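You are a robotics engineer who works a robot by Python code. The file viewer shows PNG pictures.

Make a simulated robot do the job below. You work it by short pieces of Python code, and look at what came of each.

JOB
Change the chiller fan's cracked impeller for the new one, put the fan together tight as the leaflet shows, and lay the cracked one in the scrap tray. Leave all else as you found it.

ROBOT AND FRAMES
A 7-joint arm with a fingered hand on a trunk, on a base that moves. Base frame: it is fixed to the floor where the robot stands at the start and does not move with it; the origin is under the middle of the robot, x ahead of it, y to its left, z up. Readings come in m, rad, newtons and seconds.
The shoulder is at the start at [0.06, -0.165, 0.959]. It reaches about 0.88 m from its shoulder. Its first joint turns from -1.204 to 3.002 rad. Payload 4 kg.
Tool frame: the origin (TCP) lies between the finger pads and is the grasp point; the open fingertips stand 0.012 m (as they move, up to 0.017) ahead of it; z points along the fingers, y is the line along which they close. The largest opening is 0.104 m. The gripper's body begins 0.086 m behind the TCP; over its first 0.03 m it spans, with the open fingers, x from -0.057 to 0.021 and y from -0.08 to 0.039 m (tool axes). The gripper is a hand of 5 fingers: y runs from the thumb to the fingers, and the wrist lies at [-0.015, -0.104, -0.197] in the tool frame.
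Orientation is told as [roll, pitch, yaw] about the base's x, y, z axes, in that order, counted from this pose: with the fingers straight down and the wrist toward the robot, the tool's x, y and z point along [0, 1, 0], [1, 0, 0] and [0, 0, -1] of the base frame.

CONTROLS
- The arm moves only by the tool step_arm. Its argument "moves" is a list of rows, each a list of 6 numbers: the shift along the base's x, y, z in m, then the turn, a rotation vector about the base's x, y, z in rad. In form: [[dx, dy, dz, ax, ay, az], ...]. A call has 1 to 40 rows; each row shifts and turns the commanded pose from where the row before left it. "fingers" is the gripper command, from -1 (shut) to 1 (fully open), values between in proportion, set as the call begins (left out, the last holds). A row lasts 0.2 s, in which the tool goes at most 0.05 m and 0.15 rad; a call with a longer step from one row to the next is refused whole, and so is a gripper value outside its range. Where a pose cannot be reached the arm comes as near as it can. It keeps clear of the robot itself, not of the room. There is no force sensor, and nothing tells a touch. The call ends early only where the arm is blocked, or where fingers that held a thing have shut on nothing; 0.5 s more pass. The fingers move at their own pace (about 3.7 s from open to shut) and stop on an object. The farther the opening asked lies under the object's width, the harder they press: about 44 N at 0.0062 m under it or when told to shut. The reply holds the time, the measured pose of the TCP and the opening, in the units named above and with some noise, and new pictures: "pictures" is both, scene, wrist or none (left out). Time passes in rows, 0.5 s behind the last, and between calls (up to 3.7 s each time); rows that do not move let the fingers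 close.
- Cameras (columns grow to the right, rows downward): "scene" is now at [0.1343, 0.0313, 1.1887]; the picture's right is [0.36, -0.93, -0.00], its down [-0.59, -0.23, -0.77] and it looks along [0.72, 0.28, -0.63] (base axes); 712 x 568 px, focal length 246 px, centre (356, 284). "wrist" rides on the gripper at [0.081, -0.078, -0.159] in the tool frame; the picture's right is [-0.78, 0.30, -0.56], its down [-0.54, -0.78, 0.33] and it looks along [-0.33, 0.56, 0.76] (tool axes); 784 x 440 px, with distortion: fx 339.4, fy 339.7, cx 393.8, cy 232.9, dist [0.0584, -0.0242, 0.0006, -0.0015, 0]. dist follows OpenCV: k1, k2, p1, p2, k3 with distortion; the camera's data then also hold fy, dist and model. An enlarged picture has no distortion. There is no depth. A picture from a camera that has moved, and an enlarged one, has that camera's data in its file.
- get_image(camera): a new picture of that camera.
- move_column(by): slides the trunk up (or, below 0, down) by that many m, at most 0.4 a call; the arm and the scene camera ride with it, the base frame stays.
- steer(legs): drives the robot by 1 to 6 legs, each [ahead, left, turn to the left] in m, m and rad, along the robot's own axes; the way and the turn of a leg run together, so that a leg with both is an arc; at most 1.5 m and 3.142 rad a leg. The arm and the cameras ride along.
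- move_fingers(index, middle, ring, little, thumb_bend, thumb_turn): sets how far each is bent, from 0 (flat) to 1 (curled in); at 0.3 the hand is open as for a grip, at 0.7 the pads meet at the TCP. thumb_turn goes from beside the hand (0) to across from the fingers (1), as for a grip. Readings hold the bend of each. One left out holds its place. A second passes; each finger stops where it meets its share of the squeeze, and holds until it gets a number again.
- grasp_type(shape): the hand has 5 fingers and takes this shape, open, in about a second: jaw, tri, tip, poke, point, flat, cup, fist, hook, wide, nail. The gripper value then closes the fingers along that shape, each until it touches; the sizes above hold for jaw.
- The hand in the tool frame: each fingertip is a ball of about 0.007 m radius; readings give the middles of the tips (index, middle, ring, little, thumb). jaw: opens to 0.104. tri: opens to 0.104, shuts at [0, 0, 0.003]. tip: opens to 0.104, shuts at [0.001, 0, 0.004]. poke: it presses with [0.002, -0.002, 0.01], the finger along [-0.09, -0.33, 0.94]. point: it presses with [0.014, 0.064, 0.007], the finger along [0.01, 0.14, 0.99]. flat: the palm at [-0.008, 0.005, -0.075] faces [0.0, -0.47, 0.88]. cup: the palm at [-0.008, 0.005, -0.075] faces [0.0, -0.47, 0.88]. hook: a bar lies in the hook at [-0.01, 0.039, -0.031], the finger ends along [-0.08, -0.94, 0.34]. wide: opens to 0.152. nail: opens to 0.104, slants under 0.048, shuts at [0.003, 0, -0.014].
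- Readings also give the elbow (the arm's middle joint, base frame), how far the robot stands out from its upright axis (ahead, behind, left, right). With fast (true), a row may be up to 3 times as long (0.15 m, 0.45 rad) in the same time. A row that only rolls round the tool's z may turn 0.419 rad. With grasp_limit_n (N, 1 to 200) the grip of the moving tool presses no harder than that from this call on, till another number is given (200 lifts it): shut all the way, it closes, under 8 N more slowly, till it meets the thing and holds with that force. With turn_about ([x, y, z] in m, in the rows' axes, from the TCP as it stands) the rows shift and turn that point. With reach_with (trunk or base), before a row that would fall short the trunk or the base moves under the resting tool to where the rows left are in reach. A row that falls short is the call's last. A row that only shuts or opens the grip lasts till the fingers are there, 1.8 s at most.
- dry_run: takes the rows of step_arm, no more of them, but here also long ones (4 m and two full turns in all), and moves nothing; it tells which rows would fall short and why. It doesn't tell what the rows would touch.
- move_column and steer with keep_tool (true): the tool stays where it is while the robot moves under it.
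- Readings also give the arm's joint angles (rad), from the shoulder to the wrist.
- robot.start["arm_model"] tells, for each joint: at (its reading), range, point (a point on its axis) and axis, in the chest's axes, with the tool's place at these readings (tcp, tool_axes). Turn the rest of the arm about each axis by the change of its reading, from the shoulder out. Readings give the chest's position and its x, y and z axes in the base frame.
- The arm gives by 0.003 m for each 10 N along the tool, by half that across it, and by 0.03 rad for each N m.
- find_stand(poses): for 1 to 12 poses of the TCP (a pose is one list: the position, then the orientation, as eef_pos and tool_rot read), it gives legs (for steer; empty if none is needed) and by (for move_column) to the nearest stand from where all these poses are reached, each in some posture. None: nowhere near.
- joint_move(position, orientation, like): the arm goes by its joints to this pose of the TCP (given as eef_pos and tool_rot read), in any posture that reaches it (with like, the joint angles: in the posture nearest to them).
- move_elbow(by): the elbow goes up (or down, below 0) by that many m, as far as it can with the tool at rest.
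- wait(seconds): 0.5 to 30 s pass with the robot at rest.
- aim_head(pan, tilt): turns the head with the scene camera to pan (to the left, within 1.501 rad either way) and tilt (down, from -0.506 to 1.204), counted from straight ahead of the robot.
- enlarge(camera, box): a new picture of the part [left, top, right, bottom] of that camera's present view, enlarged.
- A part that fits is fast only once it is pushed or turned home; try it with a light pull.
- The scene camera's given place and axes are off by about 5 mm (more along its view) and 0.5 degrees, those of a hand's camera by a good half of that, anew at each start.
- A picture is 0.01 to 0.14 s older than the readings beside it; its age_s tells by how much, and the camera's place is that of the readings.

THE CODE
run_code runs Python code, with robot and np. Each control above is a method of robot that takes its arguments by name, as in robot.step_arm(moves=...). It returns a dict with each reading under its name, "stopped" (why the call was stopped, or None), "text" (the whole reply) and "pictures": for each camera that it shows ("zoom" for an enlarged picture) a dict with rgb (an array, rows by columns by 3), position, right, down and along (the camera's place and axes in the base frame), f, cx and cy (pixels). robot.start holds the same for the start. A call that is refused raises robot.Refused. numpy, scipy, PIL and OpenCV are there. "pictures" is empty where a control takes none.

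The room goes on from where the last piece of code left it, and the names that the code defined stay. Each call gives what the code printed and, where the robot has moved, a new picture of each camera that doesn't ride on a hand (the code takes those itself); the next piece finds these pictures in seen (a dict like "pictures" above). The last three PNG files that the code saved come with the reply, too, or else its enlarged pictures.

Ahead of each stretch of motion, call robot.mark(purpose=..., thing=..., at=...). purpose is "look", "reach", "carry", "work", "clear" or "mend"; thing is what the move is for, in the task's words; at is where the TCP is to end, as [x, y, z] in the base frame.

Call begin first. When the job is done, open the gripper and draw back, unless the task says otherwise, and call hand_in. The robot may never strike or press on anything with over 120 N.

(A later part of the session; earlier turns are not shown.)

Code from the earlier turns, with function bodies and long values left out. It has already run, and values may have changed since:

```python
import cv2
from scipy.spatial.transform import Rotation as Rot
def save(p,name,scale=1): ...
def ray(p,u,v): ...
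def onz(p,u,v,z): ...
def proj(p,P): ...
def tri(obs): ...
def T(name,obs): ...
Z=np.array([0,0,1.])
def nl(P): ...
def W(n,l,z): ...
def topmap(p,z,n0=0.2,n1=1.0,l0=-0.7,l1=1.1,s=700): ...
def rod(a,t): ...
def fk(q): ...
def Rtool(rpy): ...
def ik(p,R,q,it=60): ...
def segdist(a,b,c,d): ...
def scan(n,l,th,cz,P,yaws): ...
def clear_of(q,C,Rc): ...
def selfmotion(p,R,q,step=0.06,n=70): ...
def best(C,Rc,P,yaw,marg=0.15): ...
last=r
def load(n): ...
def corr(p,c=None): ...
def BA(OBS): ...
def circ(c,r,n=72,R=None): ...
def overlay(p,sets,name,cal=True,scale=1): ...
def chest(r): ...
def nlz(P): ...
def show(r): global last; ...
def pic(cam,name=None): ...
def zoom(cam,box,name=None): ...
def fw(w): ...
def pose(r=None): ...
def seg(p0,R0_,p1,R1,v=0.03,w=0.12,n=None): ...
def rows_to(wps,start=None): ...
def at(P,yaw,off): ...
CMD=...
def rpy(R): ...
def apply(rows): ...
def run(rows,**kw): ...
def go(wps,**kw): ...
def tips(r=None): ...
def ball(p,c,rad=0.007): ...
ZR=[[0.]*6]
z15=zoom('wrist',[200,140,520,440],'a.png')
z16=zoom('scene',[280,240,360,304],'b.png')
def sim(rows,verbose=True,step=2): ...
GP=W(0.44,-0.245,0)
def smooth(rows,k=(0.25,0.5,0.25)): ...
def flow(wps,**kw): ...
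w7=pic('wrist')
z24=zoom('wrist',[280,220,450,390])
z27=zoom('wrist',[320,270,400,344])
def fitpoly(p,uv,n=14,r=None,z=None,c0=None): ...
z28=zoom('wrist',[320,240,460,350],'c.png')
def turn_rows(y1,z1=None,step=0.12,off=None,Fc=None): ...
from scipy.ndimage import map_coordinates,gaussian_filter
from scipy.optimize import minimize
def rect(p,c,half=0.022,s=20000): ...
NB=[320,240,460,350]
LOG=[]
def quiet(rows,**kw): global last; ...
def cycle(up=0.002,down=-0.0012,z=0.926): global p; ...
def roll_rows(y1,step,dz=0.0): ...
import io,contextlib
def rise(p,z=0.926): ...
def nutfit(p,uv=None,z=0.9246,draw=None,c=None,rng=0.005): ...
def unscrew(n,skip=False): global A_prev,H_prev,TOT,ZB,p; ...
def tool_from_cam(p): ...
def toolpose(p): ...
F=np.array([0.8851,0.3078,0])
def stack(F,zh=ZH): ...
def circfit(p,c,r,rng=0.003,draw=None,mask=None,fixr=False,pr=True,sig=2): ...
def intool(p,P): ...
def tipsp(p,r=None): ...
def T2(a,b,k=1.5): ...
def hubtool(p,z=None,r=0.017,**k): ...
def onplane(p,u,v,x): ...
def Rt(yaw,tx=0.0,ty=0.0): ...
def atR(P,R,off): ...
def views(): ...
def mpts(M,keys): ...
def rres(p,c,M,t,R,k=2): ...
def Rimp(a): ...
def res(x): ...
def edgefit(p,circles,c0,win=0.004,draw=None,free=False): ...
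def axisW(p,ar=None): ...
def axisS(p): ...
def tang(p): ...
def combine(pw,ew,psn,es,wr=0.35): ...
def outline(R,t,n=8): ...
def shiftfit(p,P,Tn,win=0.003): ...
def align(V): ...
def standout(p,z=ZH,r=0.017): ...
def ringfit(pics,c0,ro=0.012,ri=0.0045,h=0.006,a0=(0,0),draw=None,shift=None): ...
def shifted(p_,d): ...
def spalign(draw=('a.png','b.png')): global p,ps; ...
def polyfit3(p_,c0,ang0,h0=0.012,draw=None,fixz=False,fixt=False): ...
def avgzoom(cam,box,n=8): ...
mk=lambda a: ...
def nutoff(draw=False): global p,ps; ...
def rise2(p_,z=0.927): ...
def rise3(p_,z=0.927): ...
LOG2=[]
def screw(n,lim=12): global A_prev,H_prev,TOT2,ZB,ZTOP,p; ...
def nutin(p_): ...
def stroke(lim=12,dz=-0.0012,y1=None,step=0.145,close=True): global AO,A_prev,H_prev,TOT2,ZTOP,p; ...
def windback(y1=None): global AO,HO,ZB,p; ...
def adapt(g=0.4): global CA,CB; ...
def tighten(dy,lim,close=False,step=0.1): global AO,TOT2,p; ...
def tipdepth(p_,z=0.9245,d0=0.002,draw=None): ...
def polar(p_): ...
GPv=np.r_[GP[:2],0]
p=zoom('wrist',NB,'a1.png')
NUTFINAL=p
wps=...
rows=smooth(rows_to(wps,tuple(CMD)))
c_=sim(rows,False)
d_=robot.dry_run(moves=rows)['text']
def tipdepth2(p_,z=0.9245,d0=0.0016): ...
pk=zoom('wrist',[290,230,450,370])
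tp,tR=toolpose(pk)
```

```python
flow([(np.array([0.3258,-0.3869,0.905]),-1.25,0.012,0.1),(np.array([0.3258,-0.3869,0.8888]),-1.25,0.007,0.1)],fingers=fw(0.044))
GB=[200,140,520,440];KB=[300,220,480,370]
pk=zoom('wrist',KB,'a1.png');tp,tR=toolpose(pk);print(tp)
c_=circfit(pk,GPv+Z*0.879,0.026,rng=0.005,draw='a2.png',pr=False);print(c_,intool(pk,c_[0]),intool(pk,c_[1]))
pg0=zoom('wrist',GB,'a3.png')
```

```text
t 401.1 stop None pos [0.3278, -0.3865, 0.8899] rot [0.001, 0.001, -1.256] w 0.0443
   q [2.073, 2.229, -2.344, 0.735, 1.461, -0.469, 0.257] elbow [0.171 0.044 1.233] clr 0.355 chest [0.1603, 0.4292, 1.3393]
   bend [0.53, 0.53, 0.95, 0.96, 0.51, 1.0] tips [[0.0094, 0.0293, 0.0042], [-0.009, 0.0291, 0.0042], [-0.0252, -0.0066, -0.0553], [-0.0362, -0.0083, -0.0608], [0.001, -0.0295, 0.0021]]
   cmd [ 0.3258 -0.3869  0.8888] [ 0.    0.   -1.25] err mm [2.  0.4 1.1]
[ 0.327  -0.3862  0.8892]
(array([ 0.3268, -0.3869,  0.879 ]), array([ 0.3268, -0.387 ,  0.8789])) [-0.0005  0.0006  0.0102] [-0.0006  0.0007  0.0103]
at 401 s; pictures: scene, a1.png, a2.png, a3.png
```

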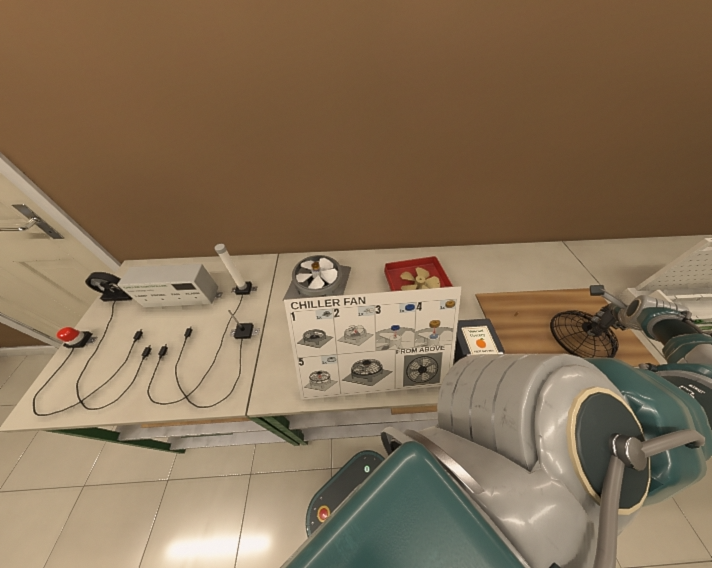

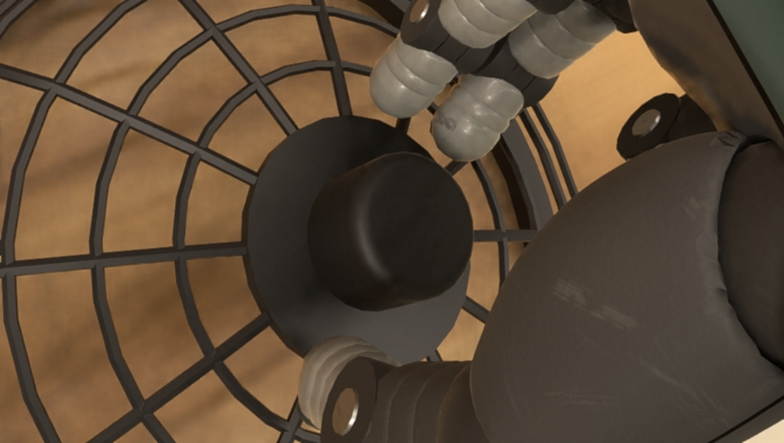

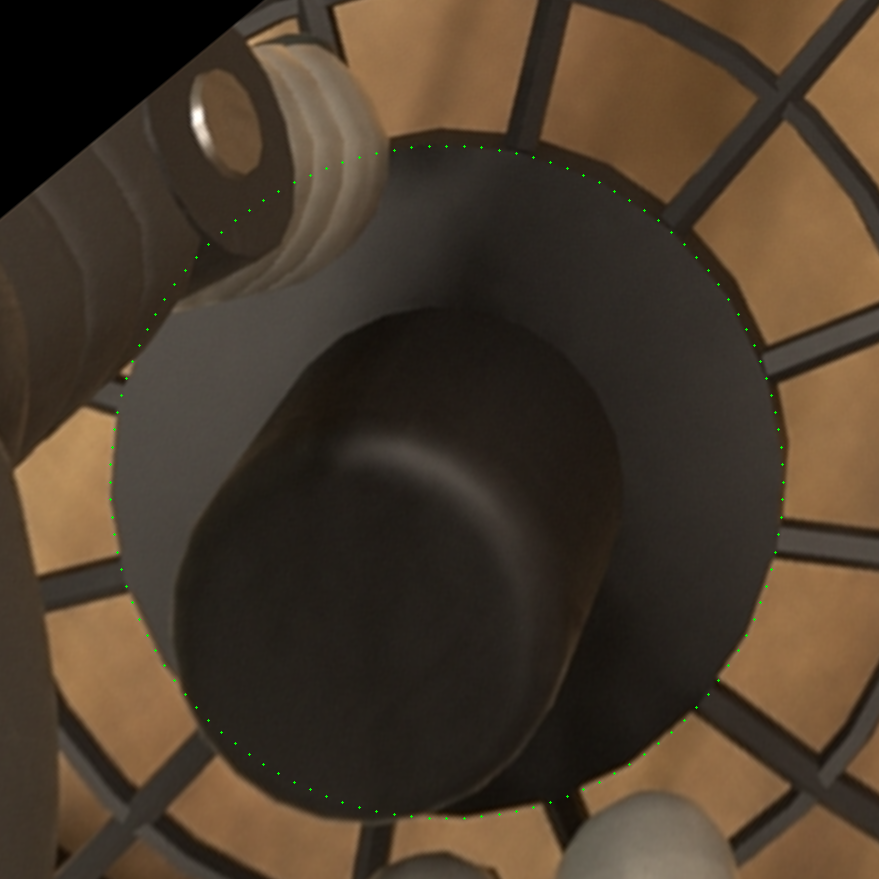

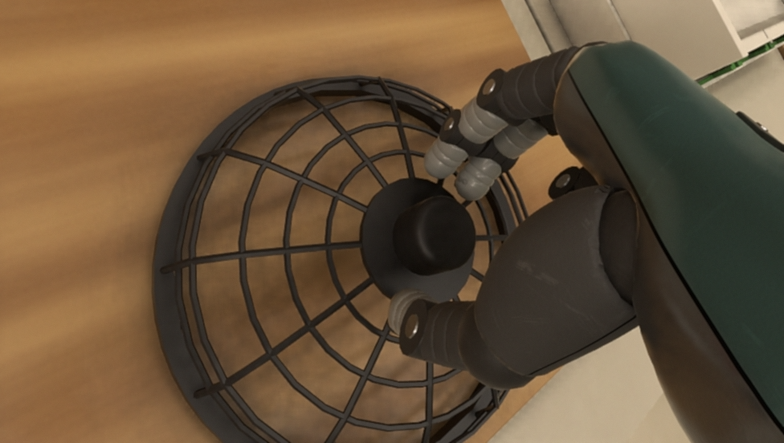

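```python
run(ZR,fingers=-1,grasp_limit_n=16)
pg1=zoom('wrist',GB,'a1.png')
robot.mark(purpose='carry',thing='fan guard',at=[0.8851,0.3078,0.943])
flow([(CMD[0]+Z*0.03,-1.25,0.01,0.1)])
pg2=zoom('wrist',GB,'a2.png');zoom('scene',[545,270,665,366],'a3.png')
```

```text
t 403.3 stop None pos [0.3279, -0.3866, 0.8903] rot [0.001, 0.001, -1.253] w 0.0197
   q [2.072, 2.227, -2.344, 0.737, 1.461, -0.469, 0.258] elbow [0.171 0.044 1.233] clr 0.355 chest [0.1602, 0.4294, 1.3393]
   bend [0.65, 0.64, 0.98, 1.0, 0.6, 1.0] tips [[0.0083, 0.0136, 0.0044], [-0.0092, 0.0148, 0.0042], [-0.0252, -0.0073, -0.0597], [-0.0355, -0.0082, -0.0661], [0.0, -0.0192, 0.0026]]
   cmd [ 0.3258 -0.3869  0.8888] [ 0.    0.   -1.25] err mm [2.1 0.3 1.5]
t 405.0 stop None pos [0.3271, -0.3868, 0.9198] rot [0.001, 0.001, -1.253] w 0.0174
   q [1.988, 2.264, -2.197, 0.843, 1.353, -0.545, 0.328] elbow [0.151 0.038 1.244] clr 0.368 chest [0.1608, 0.4284, 1.3383]
   bend [0.65, 0.64, 1.0, 1.0, 0.61, 1.0] tips [[0.0094, 0.0138, 0.0039], [-0.0095, 0.0136, 0.0039], [-0.0245, -0.005, -0.0652], [-0.0376, -0.0046, -0.0698], [0.0, -0.0188, 0.0031]]
   cmd [ 0.3258 -0.3869  0.9188] [ 0.    0.   -1.25] err mm [1.3 0.1 1. ]
at 405 s; pictures: scene, a1.png, a2.png, a3.png
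```

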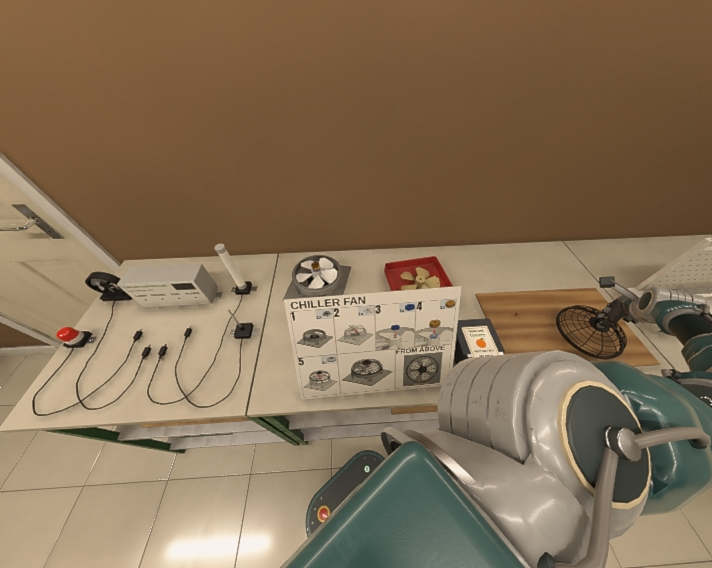

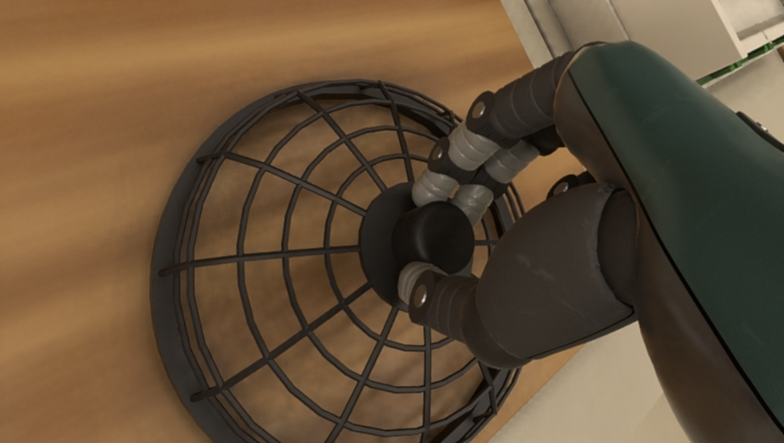

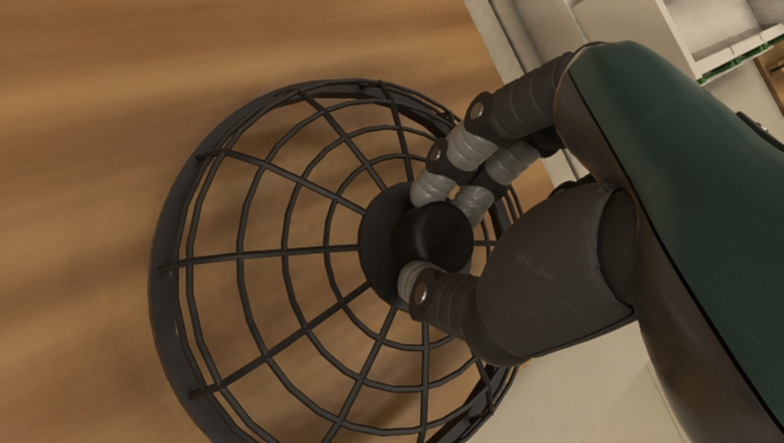

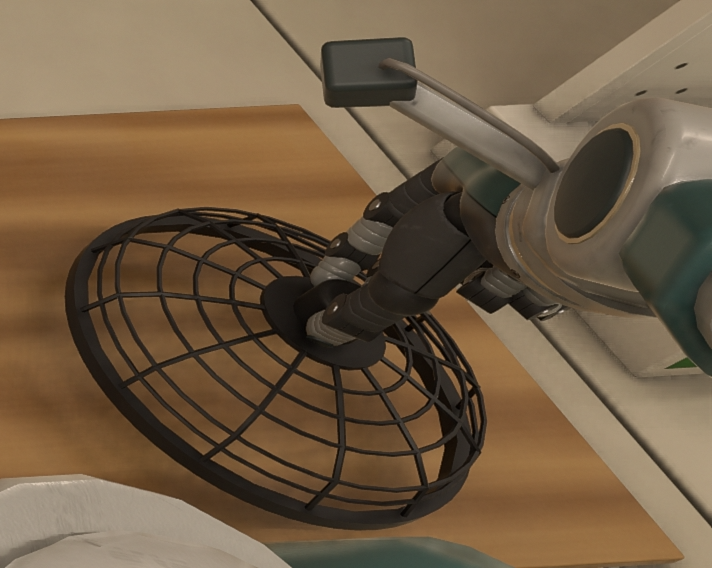

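```python
FG=F+np.array([-0.0012,0.0,0])
wps=[(W(0.47,-0.21,0.985),-1.2,0.025,0.08),(W(0.61,-0.02,1.035),-0.9,0.036,0.08),(W(0.69,0.25,1.05),-0.5,0.038,0.08),(W(0.715,0.55,1.035),-0.1,0.036,0.08),(FG+Z*1.005,-0.05,0.022,0.08),(FG+Z*0.963,-0.05,0.012,0.08)]
rows=smooth(rows_to(wps,tuple(CMD)));print(len(rows));c_=sim(rows,True,4);d_=robot.dry_run(moves=rows)['text'];print(c_,d_[:40])
if c_>0.07 and d_.startswith('every') and len(rows)<=40:
    run(rows)
    pg3=zoom('wrist',GB,'a1.png');pf=zoom('scene',[280,240,360,304],'a2.png')
```

```text
37
0 True [ 0.443 -0.246  0.923] [ 1.97  2.27 -2.19  0.87  1.34 -0.55  0.35] clr 0.369 cam 0.351 [0.152 0.03  1.245]
4 True [ 0.473 -0.206  0.983] [ 1.75  2.28 -2.04  1.15  1.24 -0.63  0.57] clr 0.365 cam 0.315 [0.136 0.021 1.29 ]
8 True [ 0.55  -0.101  1.014] [ 1.68  2.2  -1.96  1.41  1.09 -0.73  0.77] clr 0.292 cam 0.233 [0.161 0.019 1.309]
12 True [0.62  0.014 1.037] [ 1.67  2.05 -1.91  1.56  1.02 -0.84  0.88] clr 0.224 cam 0.187 [0.212 0.025 1.315]
16 True [0.66  0.149 1.044] [ 1.69  1.87 -1.93  1.71  0.94 -0.91  1.01] clr 0.173 cam 0.181 [0.27  0.042 1.319]
20 True [0.693 0.283 1.048] [ 1.69  1.61 -1.96  1.73  0.93 -0.94  1.11] clr 0.187 cam 0.198 [0.347 0.084 1.329]
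24 True [0.704 0.417 1.042] [ 1.66  1.33 -1.98  1.69  0.92 -0.93  1.2 ] clr 0.196 cam 0.195 [0.415 0.152 1.338]
28 True [0.715 0.546 1.033] [ 1.62  1.02 -1.96  1.52  0.98 -0.87  1.19] clr 0.205 cam 0.192 [0.465 0.244 1.338]
32 True [0.72  0.598 0.995] [ 1.53  0.86 -1.96  1.36  0.97 -0.79  1.2 ] clr 0.185 cam 0.178 [0.479 0.297 1.32 ]
36 True [0.72  0.598 0.963] [ 1.47  0.83 -1.97  1.31  0.93 -0.74  1.23] clr 0.166 cam 0.170 [0.479 0.306 1.305]
0.16613967319450212 every row is in reach
fingertips at the 
t 413.4 stop None pos [0.8838, 0.3074, 0.9622] rot [0.004, 0.001, -0.053] w 0.0175
   q [1.464, 0.853, -1.95, 1.337, 0.918, -0.75, 1.237] elbow [0.477 0.305 1.307] clr 0.166 chest [0.164, 0.4329, 1.3382]
   bend [0.65, 0.64, 1.0, 1.0, 0.61, 1.0] tips [[0.0087, 0.0131, 0.004], [-0.0095, 0.0136, 0.0039], [-0.0245, -0.005, -0.0652], [-0.0376, -0.0046, -0.0698], [0.0, -0.0188, 0.0031]]
   cmd [0.8839 0.3078 0.963 ] [ 0.    0.   -0.05] err mm [-0.1 -0.4 -0.8]
at 413 s; pictures: scene, a1.png, a2.png
```

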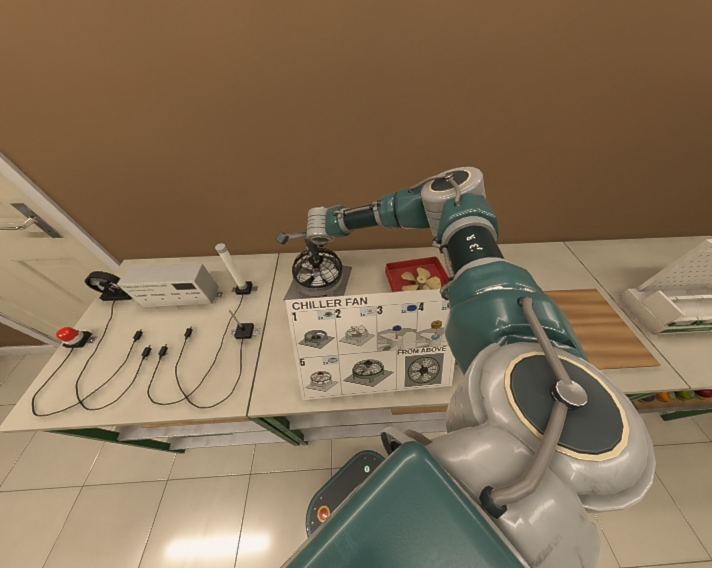

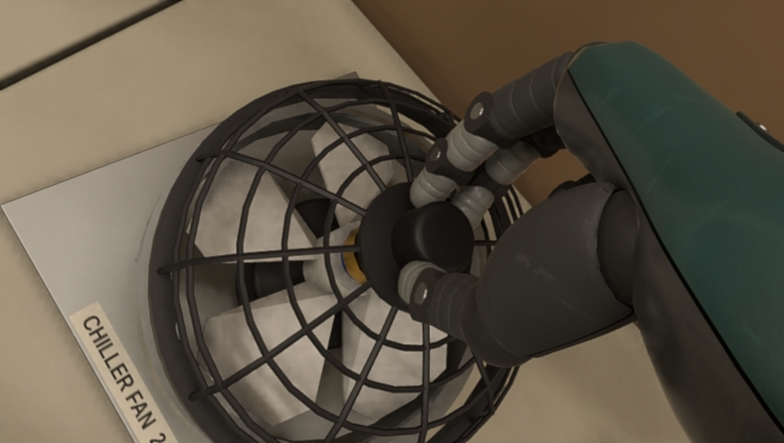

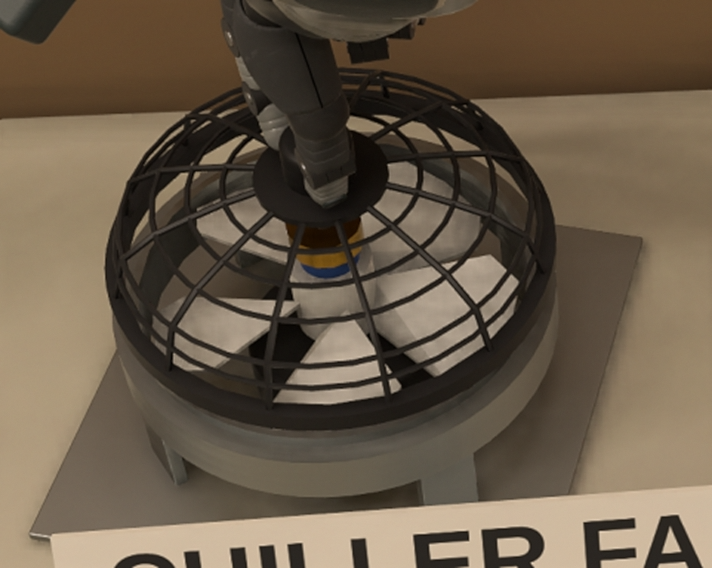

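```python
def ridge(p_,s1=1.2,s2=4):
    g=np.log(p_['rgb'].astype(float).mean(2)+10);return gaussian_filter(g,s2)-gaussian_filter(g,s1)
q0=corr(pg0);C0=np.array([0.3268,-0.3869,0.831]);Rg=ridge(pg0)
aa=np.radians(np.arange(0,360,1.0));Dg=np.c_[np.cos(aa),np.sin(aa),0*aa]
def samp(im,q,P):uv=proj(q,P);return map_coordinates(im,[uv[:,1],uv[:,0]],order=1)
rs=np.arange(0.03,0.088,0.0004);zs=np.arange(0.012,0.05,0.0004)
S=np.array([[samp(Rg,q0,C0+Dg*r+Z*z).mean() for z in zs] for r in rs])
from scipy.ndimage import maximum_filter
pk_=sorted([(S[i,j],rs[i],zs[j]) for i,j in zip(*np.where(S==maximum_filter(S,9)))],reverse=True)[:8];print(np.round(pk_,4))
rings=sorted([tuple(minimize(lambda x:-samp(Rg,q0,C0+Dg*x[0]*1e-3+Z*x[1]*1e-3).mean(),[r*1e3,z*1e3],method='Nelder-Mead',options=dict(initial_simplex=np.array([r*1e3,z*1e3])+np.array([[0,0],[.2,0],[0,.2]]))).x*1e-3) for s,r,z in pk_[:4]]);print(rings)
rr=np.linspace(rings[0][0],rings[-1][0],40);zz=np.interp(rr,[r[0] for r in rings],[r[1] for r in rings])
def spokes(a0):return np.vstack([np.c_[rr*np.cos(a),rr*np.sin(a),zz] for a in a0+np.arange(12)*np.pi/6])
a0=max(np.arange(0,np.pi/6,0.002),key=lambda a:samp(Rg,q0,C0+spokes(a)).mean());print(a0)
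GM=np.vstack([Dg[::2]*r+Z*z for r,z in rings]+[spokes(0)])
overlay(pg0,[C0+Rot.from_rotvec([0,0,a0]).apply(GM)],'a1.png',scale=2)
```

```text
[[0.1527 0.038  0.0436]
 [0.1209 0.052  0.0388]
 [0.105  0.0652 0.0364]
 [0.1011 0.0792 0.0284]
 [0.101  0.0672 0.04  ]
 [0.0991 0.04   0.05  ]
 [0.0765 0.0824 0.0192]
 [0.0719 0.0492 0.0304]]
[(np.float64(0.03806077647776011), np.float64(0.04356656612127354)), (np.float64(0.05204493252533209), np.float64(0.03886945521904518)), (np.float64(0.0652274439508665), np.float64(0.03647594797791751)), (np.float64(0.07920004527371999), np.float64(0.02829011968580423))]
0.306
at 413 s; pictures: a1.png
```

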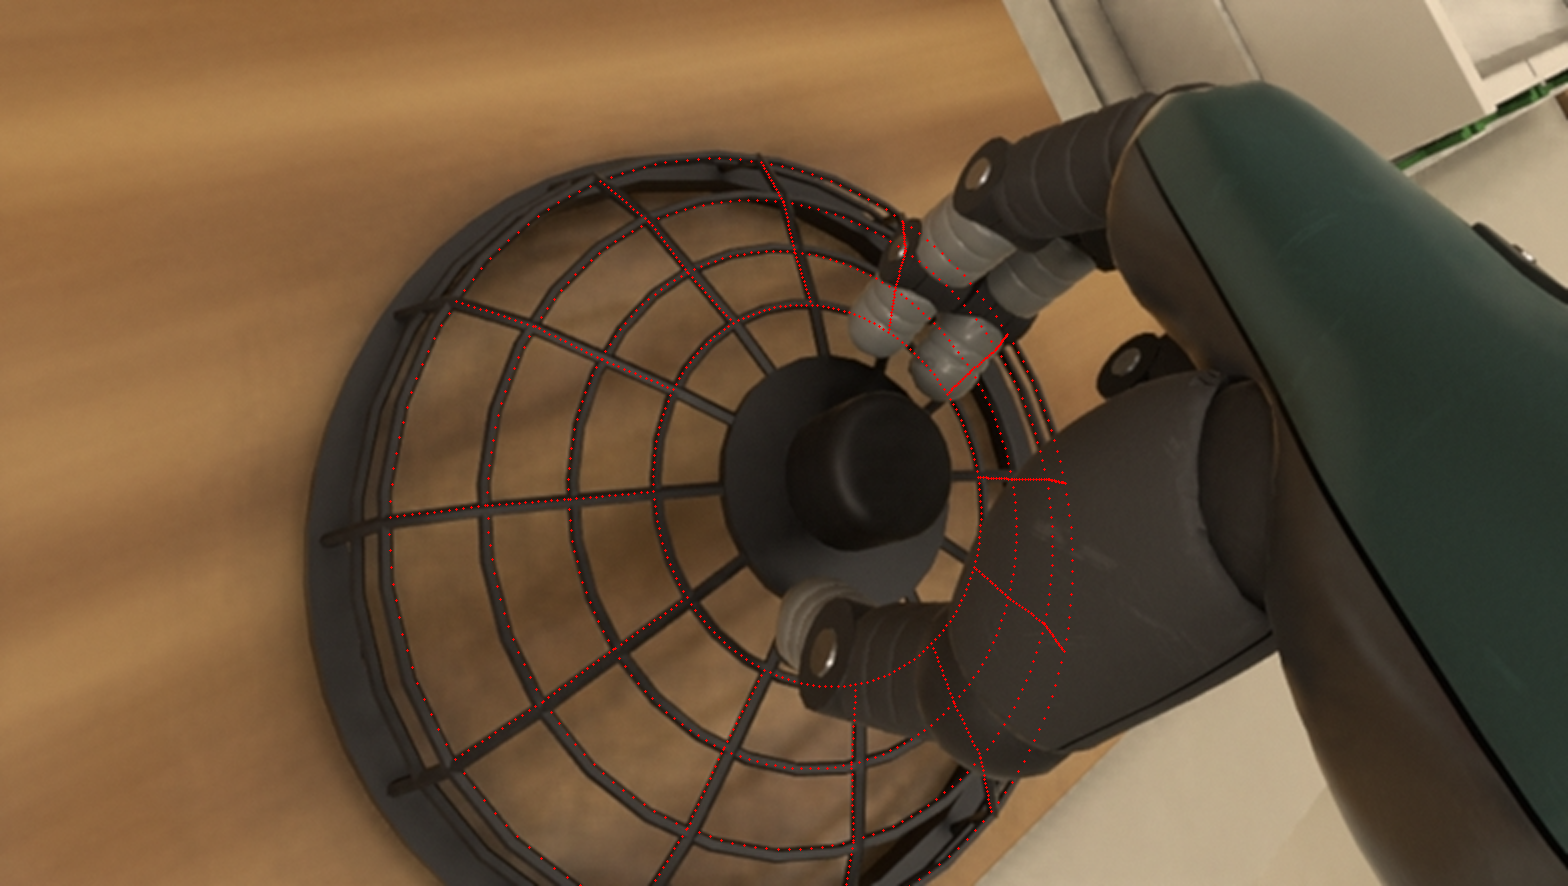

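```python
def gfit(p_,c0,y0,draw=None,x0=None):
    q=corr(p_)
    def P(x):return c0+x[:3]*1e-3+(Rot.from_rotvec([x[3]*0.015,x[4]*0.015,0])*Rot.from_rotvec([0,0,y0+x[5]*0.015])).apply(GM)
    R1=ridge(p_,2.5,7);g=np.arange(-4,4.1,1)
    x=max((np.array([a,b,0,0,0,c]) for a in g for b in g for c in (-4,-2,0,2,4)),key=lambda x:samp(R1,q,P(x)).mean()) if x0 is None else x0
    for im,st in ((R1,1.0),(ridge(p_,1.5,4),0.5),(ridge(p_,1.2,4),0.3)):
        x=minimize(lambda x:-samp(im,q,P(x)).mean(),x,method='Nelder-Mead',options=dict(initial_simplex=x+np.vstack([np.zeros(6),np.eye(6)*st]),xatol=0.01,fatol=1e-7,maxiter=3000)).x
    if draw:overlay(p_,[P(x)],draw,scale=2)
    return c0+x[:3]*1e-3,np.r_[x[3:5]*0.015,y0+x[5]*0.015]
print('board',gfit(pg0,C0,a0))
ry=a0+1.2
gw0=gfit(z15,F+Z*0.8848,ry);gs0=gfit(z16,F+Z*0.8848,ry);print('seated wrist',gw0,'scene',gs0)
gw=gfit(pg3,F+Z*0.904,ry);gs=gfit(pf,F+Z*0.904,ry,'a1.png');print('now wrist',gw,'scene',gs)
def plate_shift(pa,pb,za,zb,draw=None):
    "apparent shift of the base plate in pb against pa"
    c=F+Z*0.827;half=0.2;s=2000;ims=[];M=None
    for p_,zg in ((pa,za),(pb,zb)):
        im=rect(p_,c,half,s);q=corr(p_);m=np.full(p_['rgb'].shape,255,np.uint8)
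        hull=cv2.convexHull(proj(q,np.vstack([F+Dg*0.096+Z*z for z in (0.835,zg+0.03)])).astype(np.int32));cv2.fillConvexPoly(m,hull,(0,0,0))
        if p_['cam']=='w':m[:,400:]=0
        else:m[480:]=0;m[:200]=0
        m=cv2.erode((rect(dict(p_,rgb=m),c,half,s)[...,0]>250).astype(np.uint8),np.ones((15,15)))>0;M=m if M is None else M&m
        g=np.log(im.astype(float).mean(2)+10);g=gaussian_filter(g,1.2);ims.append(np.hypot(*np.gradient(g))**0.7)
    v,u=np.nonzero(M);A=ims[0][v,u];A=A-A.mean()
    def sc(x):B=map_coordinates(ims[1],[v+x[1],u+x[0]],order=1);B=B-B.mean();return -(A@B)/np.linalg.norm(A)/np.linalg.norm(B)
    x=min(([a,b] for a in range(-8,9,2) for b in range(-8,9,2)),key=sc);r=minimize(sc,x,method='Nelder-Mead',options=dict(initial_simplex=np.array(x)+np.array([[0,0],[1,0],[0,1.]])))
    return np.array([r.x[0],-r.x[1],0])/s,-r.fun
dw=plate_shift(z15,pg3,0.885,0.904);ds=plate_shift(z16,pf,0.885,0.904);print(dw,ds)
print('offset wrist',(gw[0]-gw0[0]-dw[0])*1000,gw[1]-gw0[1],'scene',(gs[0]-gs0[0]-ds[0])*1000,gs[1]-gs0[1])
```

```text
board (array([ 0.327 , -0.387 ,  0.8311]), array([-0.0017, -0.0033,  0.307 ]))
seated wrist (array([0.8865, 0.3086, 0.8846]), array([-0.0058, -0.0109,  1.4796])) scene (array([0.8856, 0.3079, 0.8833]), array([ 0.0038, -0.007 ,  1.485 ]))
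now wrist (array([0.8838, 0.3072, 0.9042]), array([0.017 , 0.0001, 1.4999])) scene (array([0.8806, 0.307 , 0.9061]), array([0.0175, 0.0017, 1.5135]))
(array([-0.0006, -0.0009,  0.    ]), np.float64(0.9862986387056668)) (array([0.0001, 0.    , 0.    ]), np.float64(0.969904704579398))
offset wrist [-2.1623 -0.5385 19.6239] [0.0227 0.011  0.0203] scene [-5.1279 -0.9266 22.8542] [0.0137 0.0087 0.0285]
at 413 s; pictures: a1.png
```

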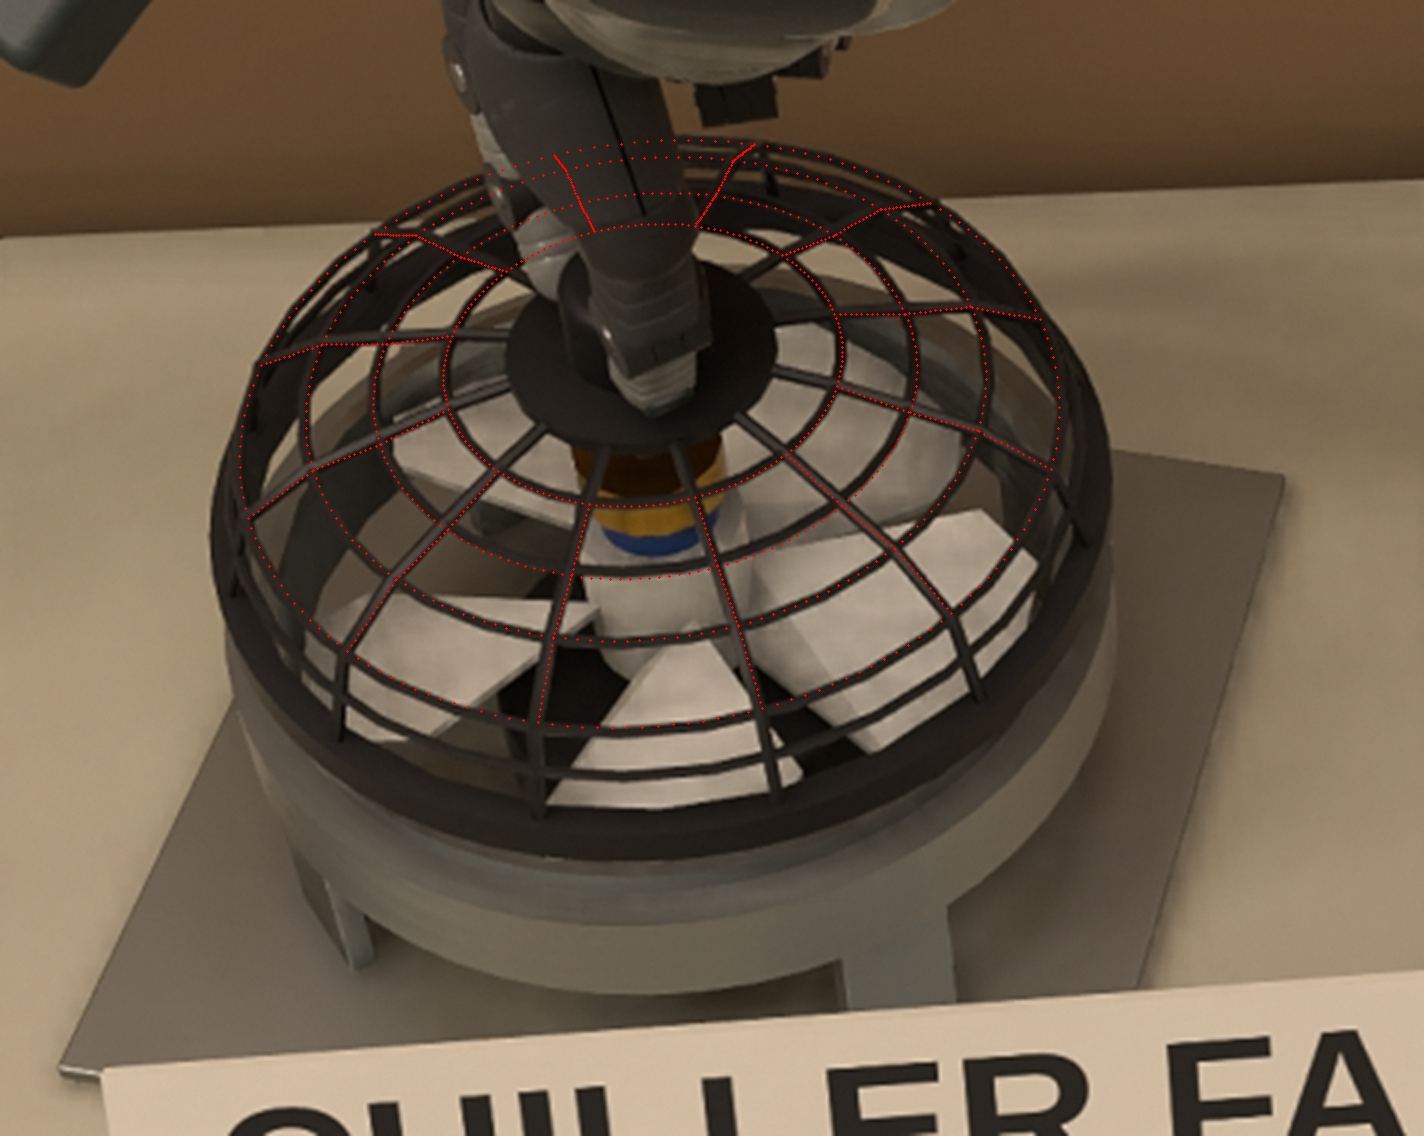

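```python
Rf=Rot.from_rotvec([-0.018,-0.006,-0.024]).as_matrix();arm=toolpose(pg3)[0]-gw[0]
tgt=CMD[0]+(Rf@arm-arm)+np.array([0.0018,0.0009,-0.0105])
flow([(tgt,Rf@CMD[1],0.005,0.05)])
def gmeas(z):
    global pg3,pf,gw,gs
    pg3=zoom('wrist',GB,'a1.png');pf=zoom('scene',[280,240,360,304],'a2.png')
    gw=gfit(pg3,F+Z*z,1.485);gs=gfit(pf,F+Z*z,1.485)
    dw=plate_shift(z15,pg3,0.885,z);ds=plate_shift(z16,pf,0.885,z);print('abs',gw,gs,dw,ds)
    ow=(gw[0]-gw0[0]-dw[0])*1000;os_=(gs[0]-gs0[0]-ds[0])*1000;ray_=gs[0]-pf['position'];os2=os_+ray_/ray_[2]*(ow[2]-os_[2])
    print('offset wrist',ow,gw[1]-gw0[1],'scene',os_,os2,gs[1]-gs0[1],'in tool',intool(pg3,gw[0]))
gmeas(0.894)
```

```text
t 414.6 stop None pos [0.8856, 0.3079, 0.9545] rot [-0.017, -0.005, -0.072] w 0.017
Traceback (most recent call last):
  File "code25", line 8, in run
    r=show(robot.step_arm(moves=rows,**kw));apply(rows)
  File "code21", line 6, in show
    print('   q',r['joint angles'],'elbow',nlz(r['elbow']),'clr %.3f'%clear_of(q,C,Rc)[0],'chest',r['chest position'])
                                                                      ~~~~~~~~^^^^^^^^
  File "code12", line 4, in clear_of
    p,R,P,A=fk(q)
            ~~^^^
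  File "code10", line 12, in fk
    Ri=rod(ja[i],q[i]-q0[i]);ti=jp[i]-Ri@jp[i]
                      ~~^^^
KeyError: 0
at 415 s; pictures: scene
```

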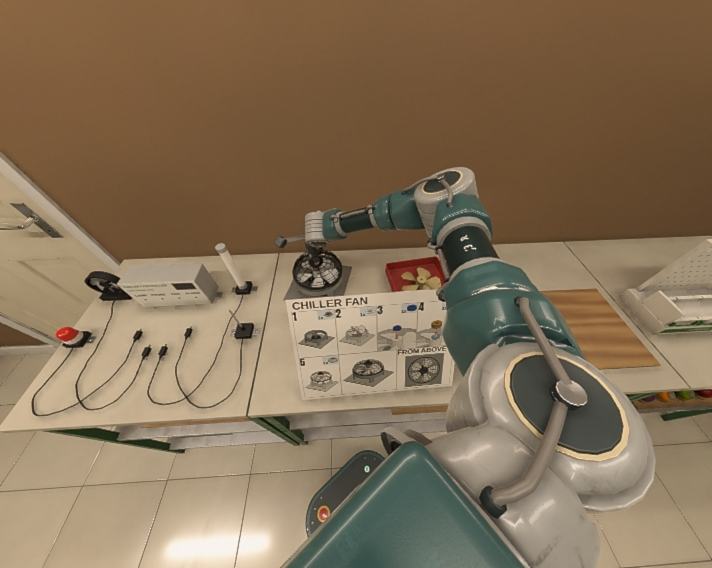

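```python
am=robot.start['arm_model'];print(type(am), list(am.keys()) if isinstance(am,dict) else am[0])
js=am['joints'] if 'joints' in am else am
q0=np.array([j['at'] for j in js]) if isinstance(js,list) else np.array(js['at'])
CMD[0]=tgt.copy();CMD[1]=Rf@CMD[1];print(q0,CMD[0],rpy(CMD[1]),last['eef_pos'],last['t'])
def gmeas(z):
    global pg3,pf,gw,gs
    pg3=zoom('wrist',GB,'a1.png');pf=zoom('scene',[280,240,360,304],'a2.png')
    gw=gfit(pg3,F+Z*z,1.485);gs=gfit(pf,F+Z*z,1.485)
    dw=plate_shift(z15,pg3,0.885,z);ds=plate_shift(z16,pf,0.885,z);print('abs',gw,gs,dw,ds)
    ow=(gw[0]-gw0[0]-dw[0])*1000;os_=(gs[0]-gs0[0]-ds[0])*1000;ray_=gs[0]-pf['position'];os2=os_+ray_/ray_[2]*(ow[2]-os_[2])
    print('offset wrist',ow,gw[1]-gw0[1],'scene',os_,os2,gs[1]-gs0[1],'in tool',intool(pg3,gw[0]))
gmeas(0.895)
C_,Rc_=chest(last);print(clear_of(np.array(last['joint angles']),C_,Rc_)[0])
```

```text
<class 'dict'> ['at', 'range', 'point', 'axis', 'slides', 'tcp', 'tool_axes']
[ 2.5128 -0.1119 -1.1596  1.2451  1.7507 -2.0106  1.4589] [0.8854 0.3097 0.9525] [-0.0176 -0.0071 -0.0739] [0.8856, 0.3079, 0.9545] 414.6
abs (array([0.8851, 0.3063, 0.8933]), array([-0.01  , -0.0011,  1.5221])) (array([0.8838, 0.3067, 0.8945]), array([-0.0093, -0.0034,  1.5354])) (array([-0.0012, -0.0014,  0.    ]), np.float64(0.9725517986902159)) (array([0.0001, 0.0001, 0.    ]), np.float64(0.9753883805546242))
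offset wrist [-0.1254 -0.9693  8.7484] [-0.0042  0.0098  0.0425] scene [-1.8708 -1.2735 11.2621] [ 0.4158 -1.6806  8.7484] [-0.0131  0.0036  0.0504] in tool [-0.0005 -0.0015  0.0587]
0.16003345643328218
at 415 s; pictures: a1.png, a2.png
```

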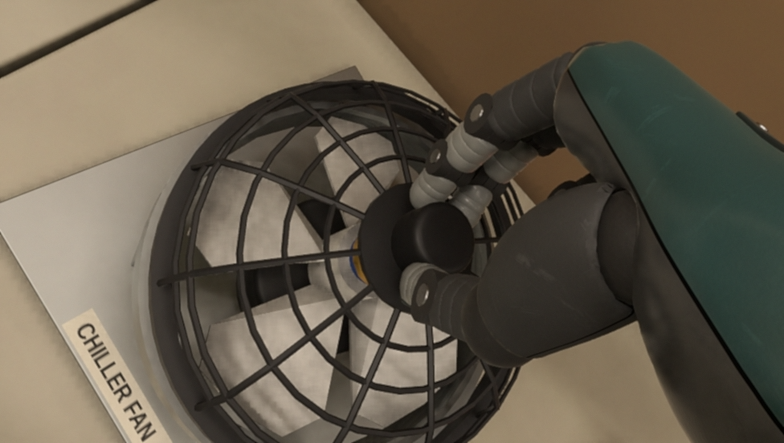

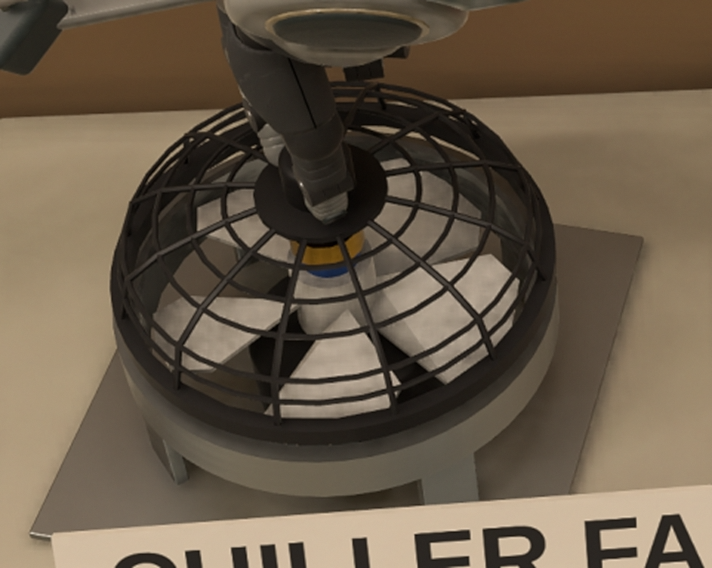

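```python
for nm in ('z8','z12','z13','z14','z17','z18','z19','z20'):
    pp=globals().get(nm)
    if pp is None:continue
    print(nm,pp['cam'],np.round(pp['position'],3),round(pp['f']),gfit(pp,F+Z*0.8848,1.5,draw={'z8':'a1.png','z12':'a2.png'}.get(nm)))
zoom('scene',[290,270,345,305],'a3.png')
```

```text
z8 s [0.283 0.417 1.552] 1944 (array([0.8863, 0.308 , 0.8827]), array([ 0.0042, -0.0072,  1.4864]))
z12 s [0.286 0.413 1.552] 1400 (array([0.8852, 0.3082, 0.8838]), array([ 0.0032, -0.0035,  1.4887]))
z13 w [0.806 0.397 1.132] 897 (array([0.8861, 0.3087, 0.8843]), array([ 0.0032, -0.0179,  1.4873]))
z14 s [0.286 0.413 1.552] 2691 (array([0.886 , 0.3079, 0.8827]), array([ 0.0045, -0.006 ,  1.4844]))
z17 w [0.809 0.393 1.118] 509 (array([0.8853, 0.3095, 0.9002]), array([0.0261, 0.0091, 1.4822]))
z18 s [0.286 0.413 1.552] 2187 (array([0.9063, 0.3073, 0.8592]), array([ 0.1088, -0.0137,  1.4835]))
z19 s [0.28  0.409 1.552] 2187 (array([0.9054, 0.3041, 0.8693]), array([-0.0338, -0.032 ,  1.472 ]))
z20 s [0.28  0.409 1.552] 3942 (array([0.8893, 0.3057, 0.8849]), array([-0.012 , -0.0082,  1.4386]))
at 415 s; pictures: a1.png, a2.png, a3.png
```

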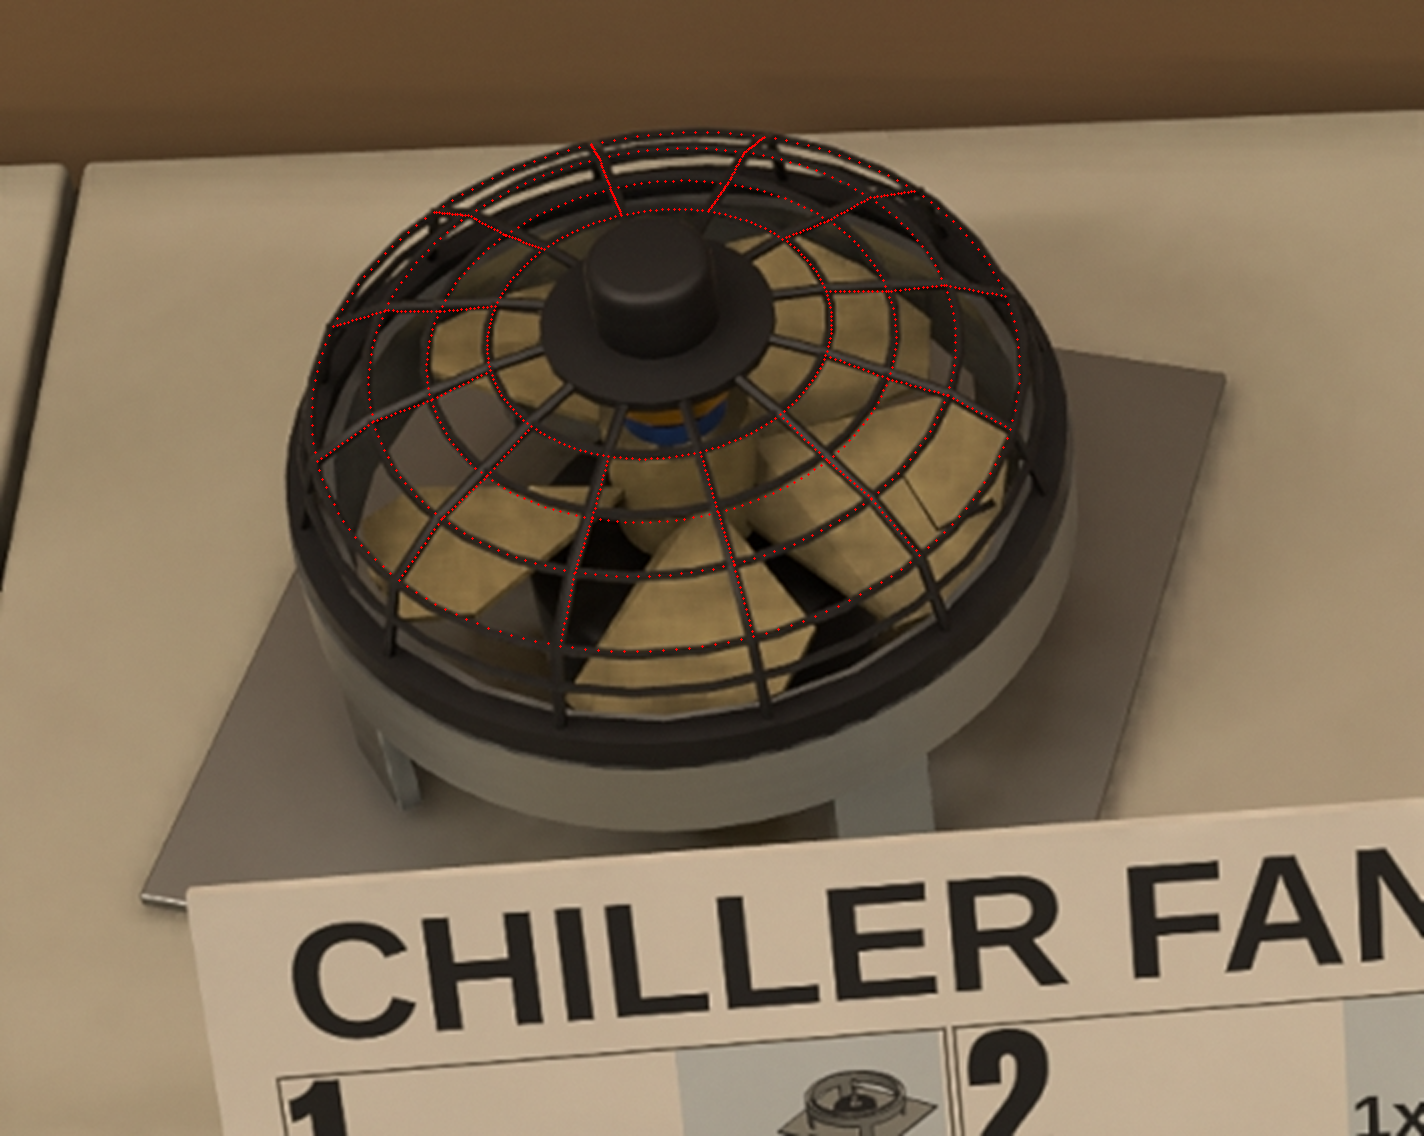

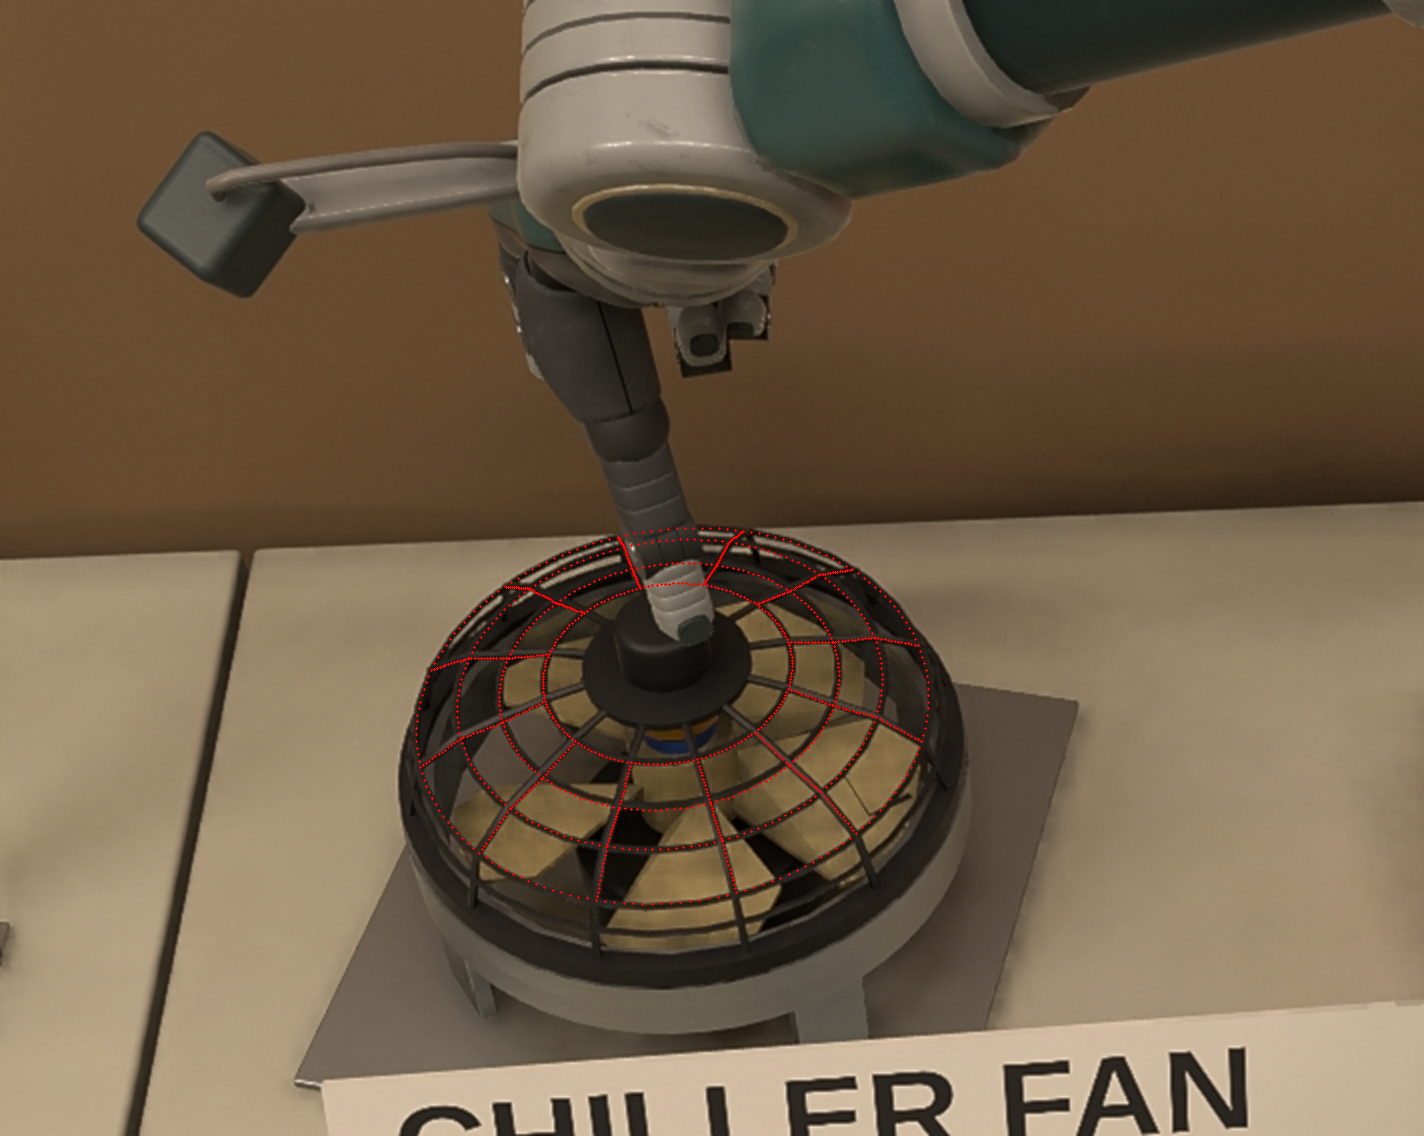

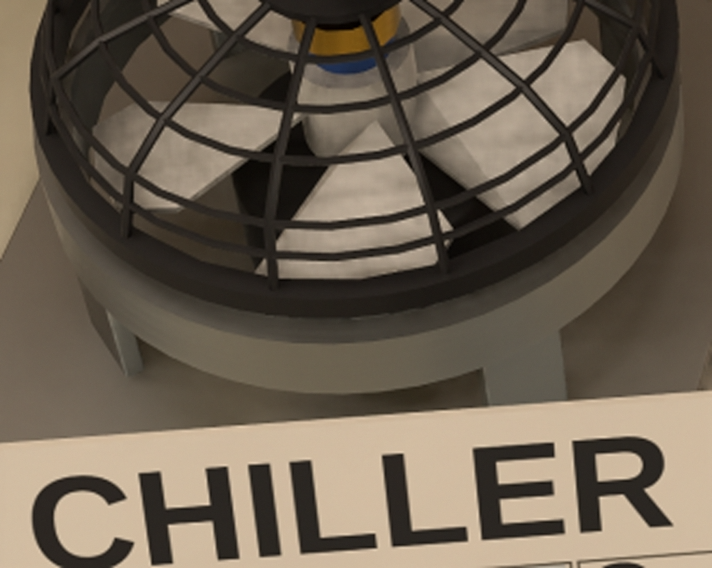

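```python
print(last['fingertips'])
Rf=Rot.from_rotvec([0.008,-0.003,-0.042]).as_matrix();arm=toolpose(pg3)[0]-gw[0]
t1=CMD[0]+(Rf@arm-arm)+np.array([0.0,0.0012,-0.0005]);R1_=Rf@CMD[1]
flow([(t1,R1_,0.005,0.03),(t1-Z*0.0085,R1_,0.002,0.05)])
gmeas(0.886)
```

```text
[[0.0087, 0.0131, 0.004], [-0.0083, 0.0148, 0.0038], [-0.0245, -0.005, -0.0652], [-0.0376, -0.0046, -0.0698], [-0.0008, -0.0191, 0.0034]]
t 416.7 stop None pos [0.8861, 0.3095, 0.945] rot [-0.008, -0.007, -0.114] w 0.0173
   q [1.438, 0.808, -1.97, 1.3, 0.866, -0.77, 1.349] elbow [0.476 0.32  1.3  ] clr 0.154 chest [0.1641, 0.4331, 1.3379]
   bend [0.65, 0.65, 1.0, 1.0, 0.6, 1.0] tips [[0.0087, 0.0131, 0.004], [-0.0082, 0.0139, 0.0043], [-0.0245, -0.005, -0.0652], [-0.0376, -0.0046, -0.0698], [0.0, -0.0197, 0.0023]]
   cmd [0.8852 0.3104 0.9435] [-0.0093 -0.0093 -0.116 ] err mm [ 0.9 -0.9  1.5]
abs (array([0.8847, 0.3096, 0.8864]), array([ 0.0034, -0.0008,  1.4494])) (array([0.8835, 0.3086, 0.886 ]), array([ 0.0005, -0.0031,  1.4613])) (array([-0.0007,  0.    ,  0.    ]), np.float64(0.9937735701286673)) (array([0.0001, 0.    , 0.    ]), np.float64(0.9725774739427011))
offset wrist [-1.1333  0.9559  1.8284] [ 0.0091  0.01   -0.0303] scene [-2.1708  0.6979  2.7173] [-1.3728  0.5588  1.8284] [-0.0033  0.0039 -0.0237] in tool [ 0.     -0.0019  0.0582]
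at 417 s; pictures: scene, a1.png, a2.png
```

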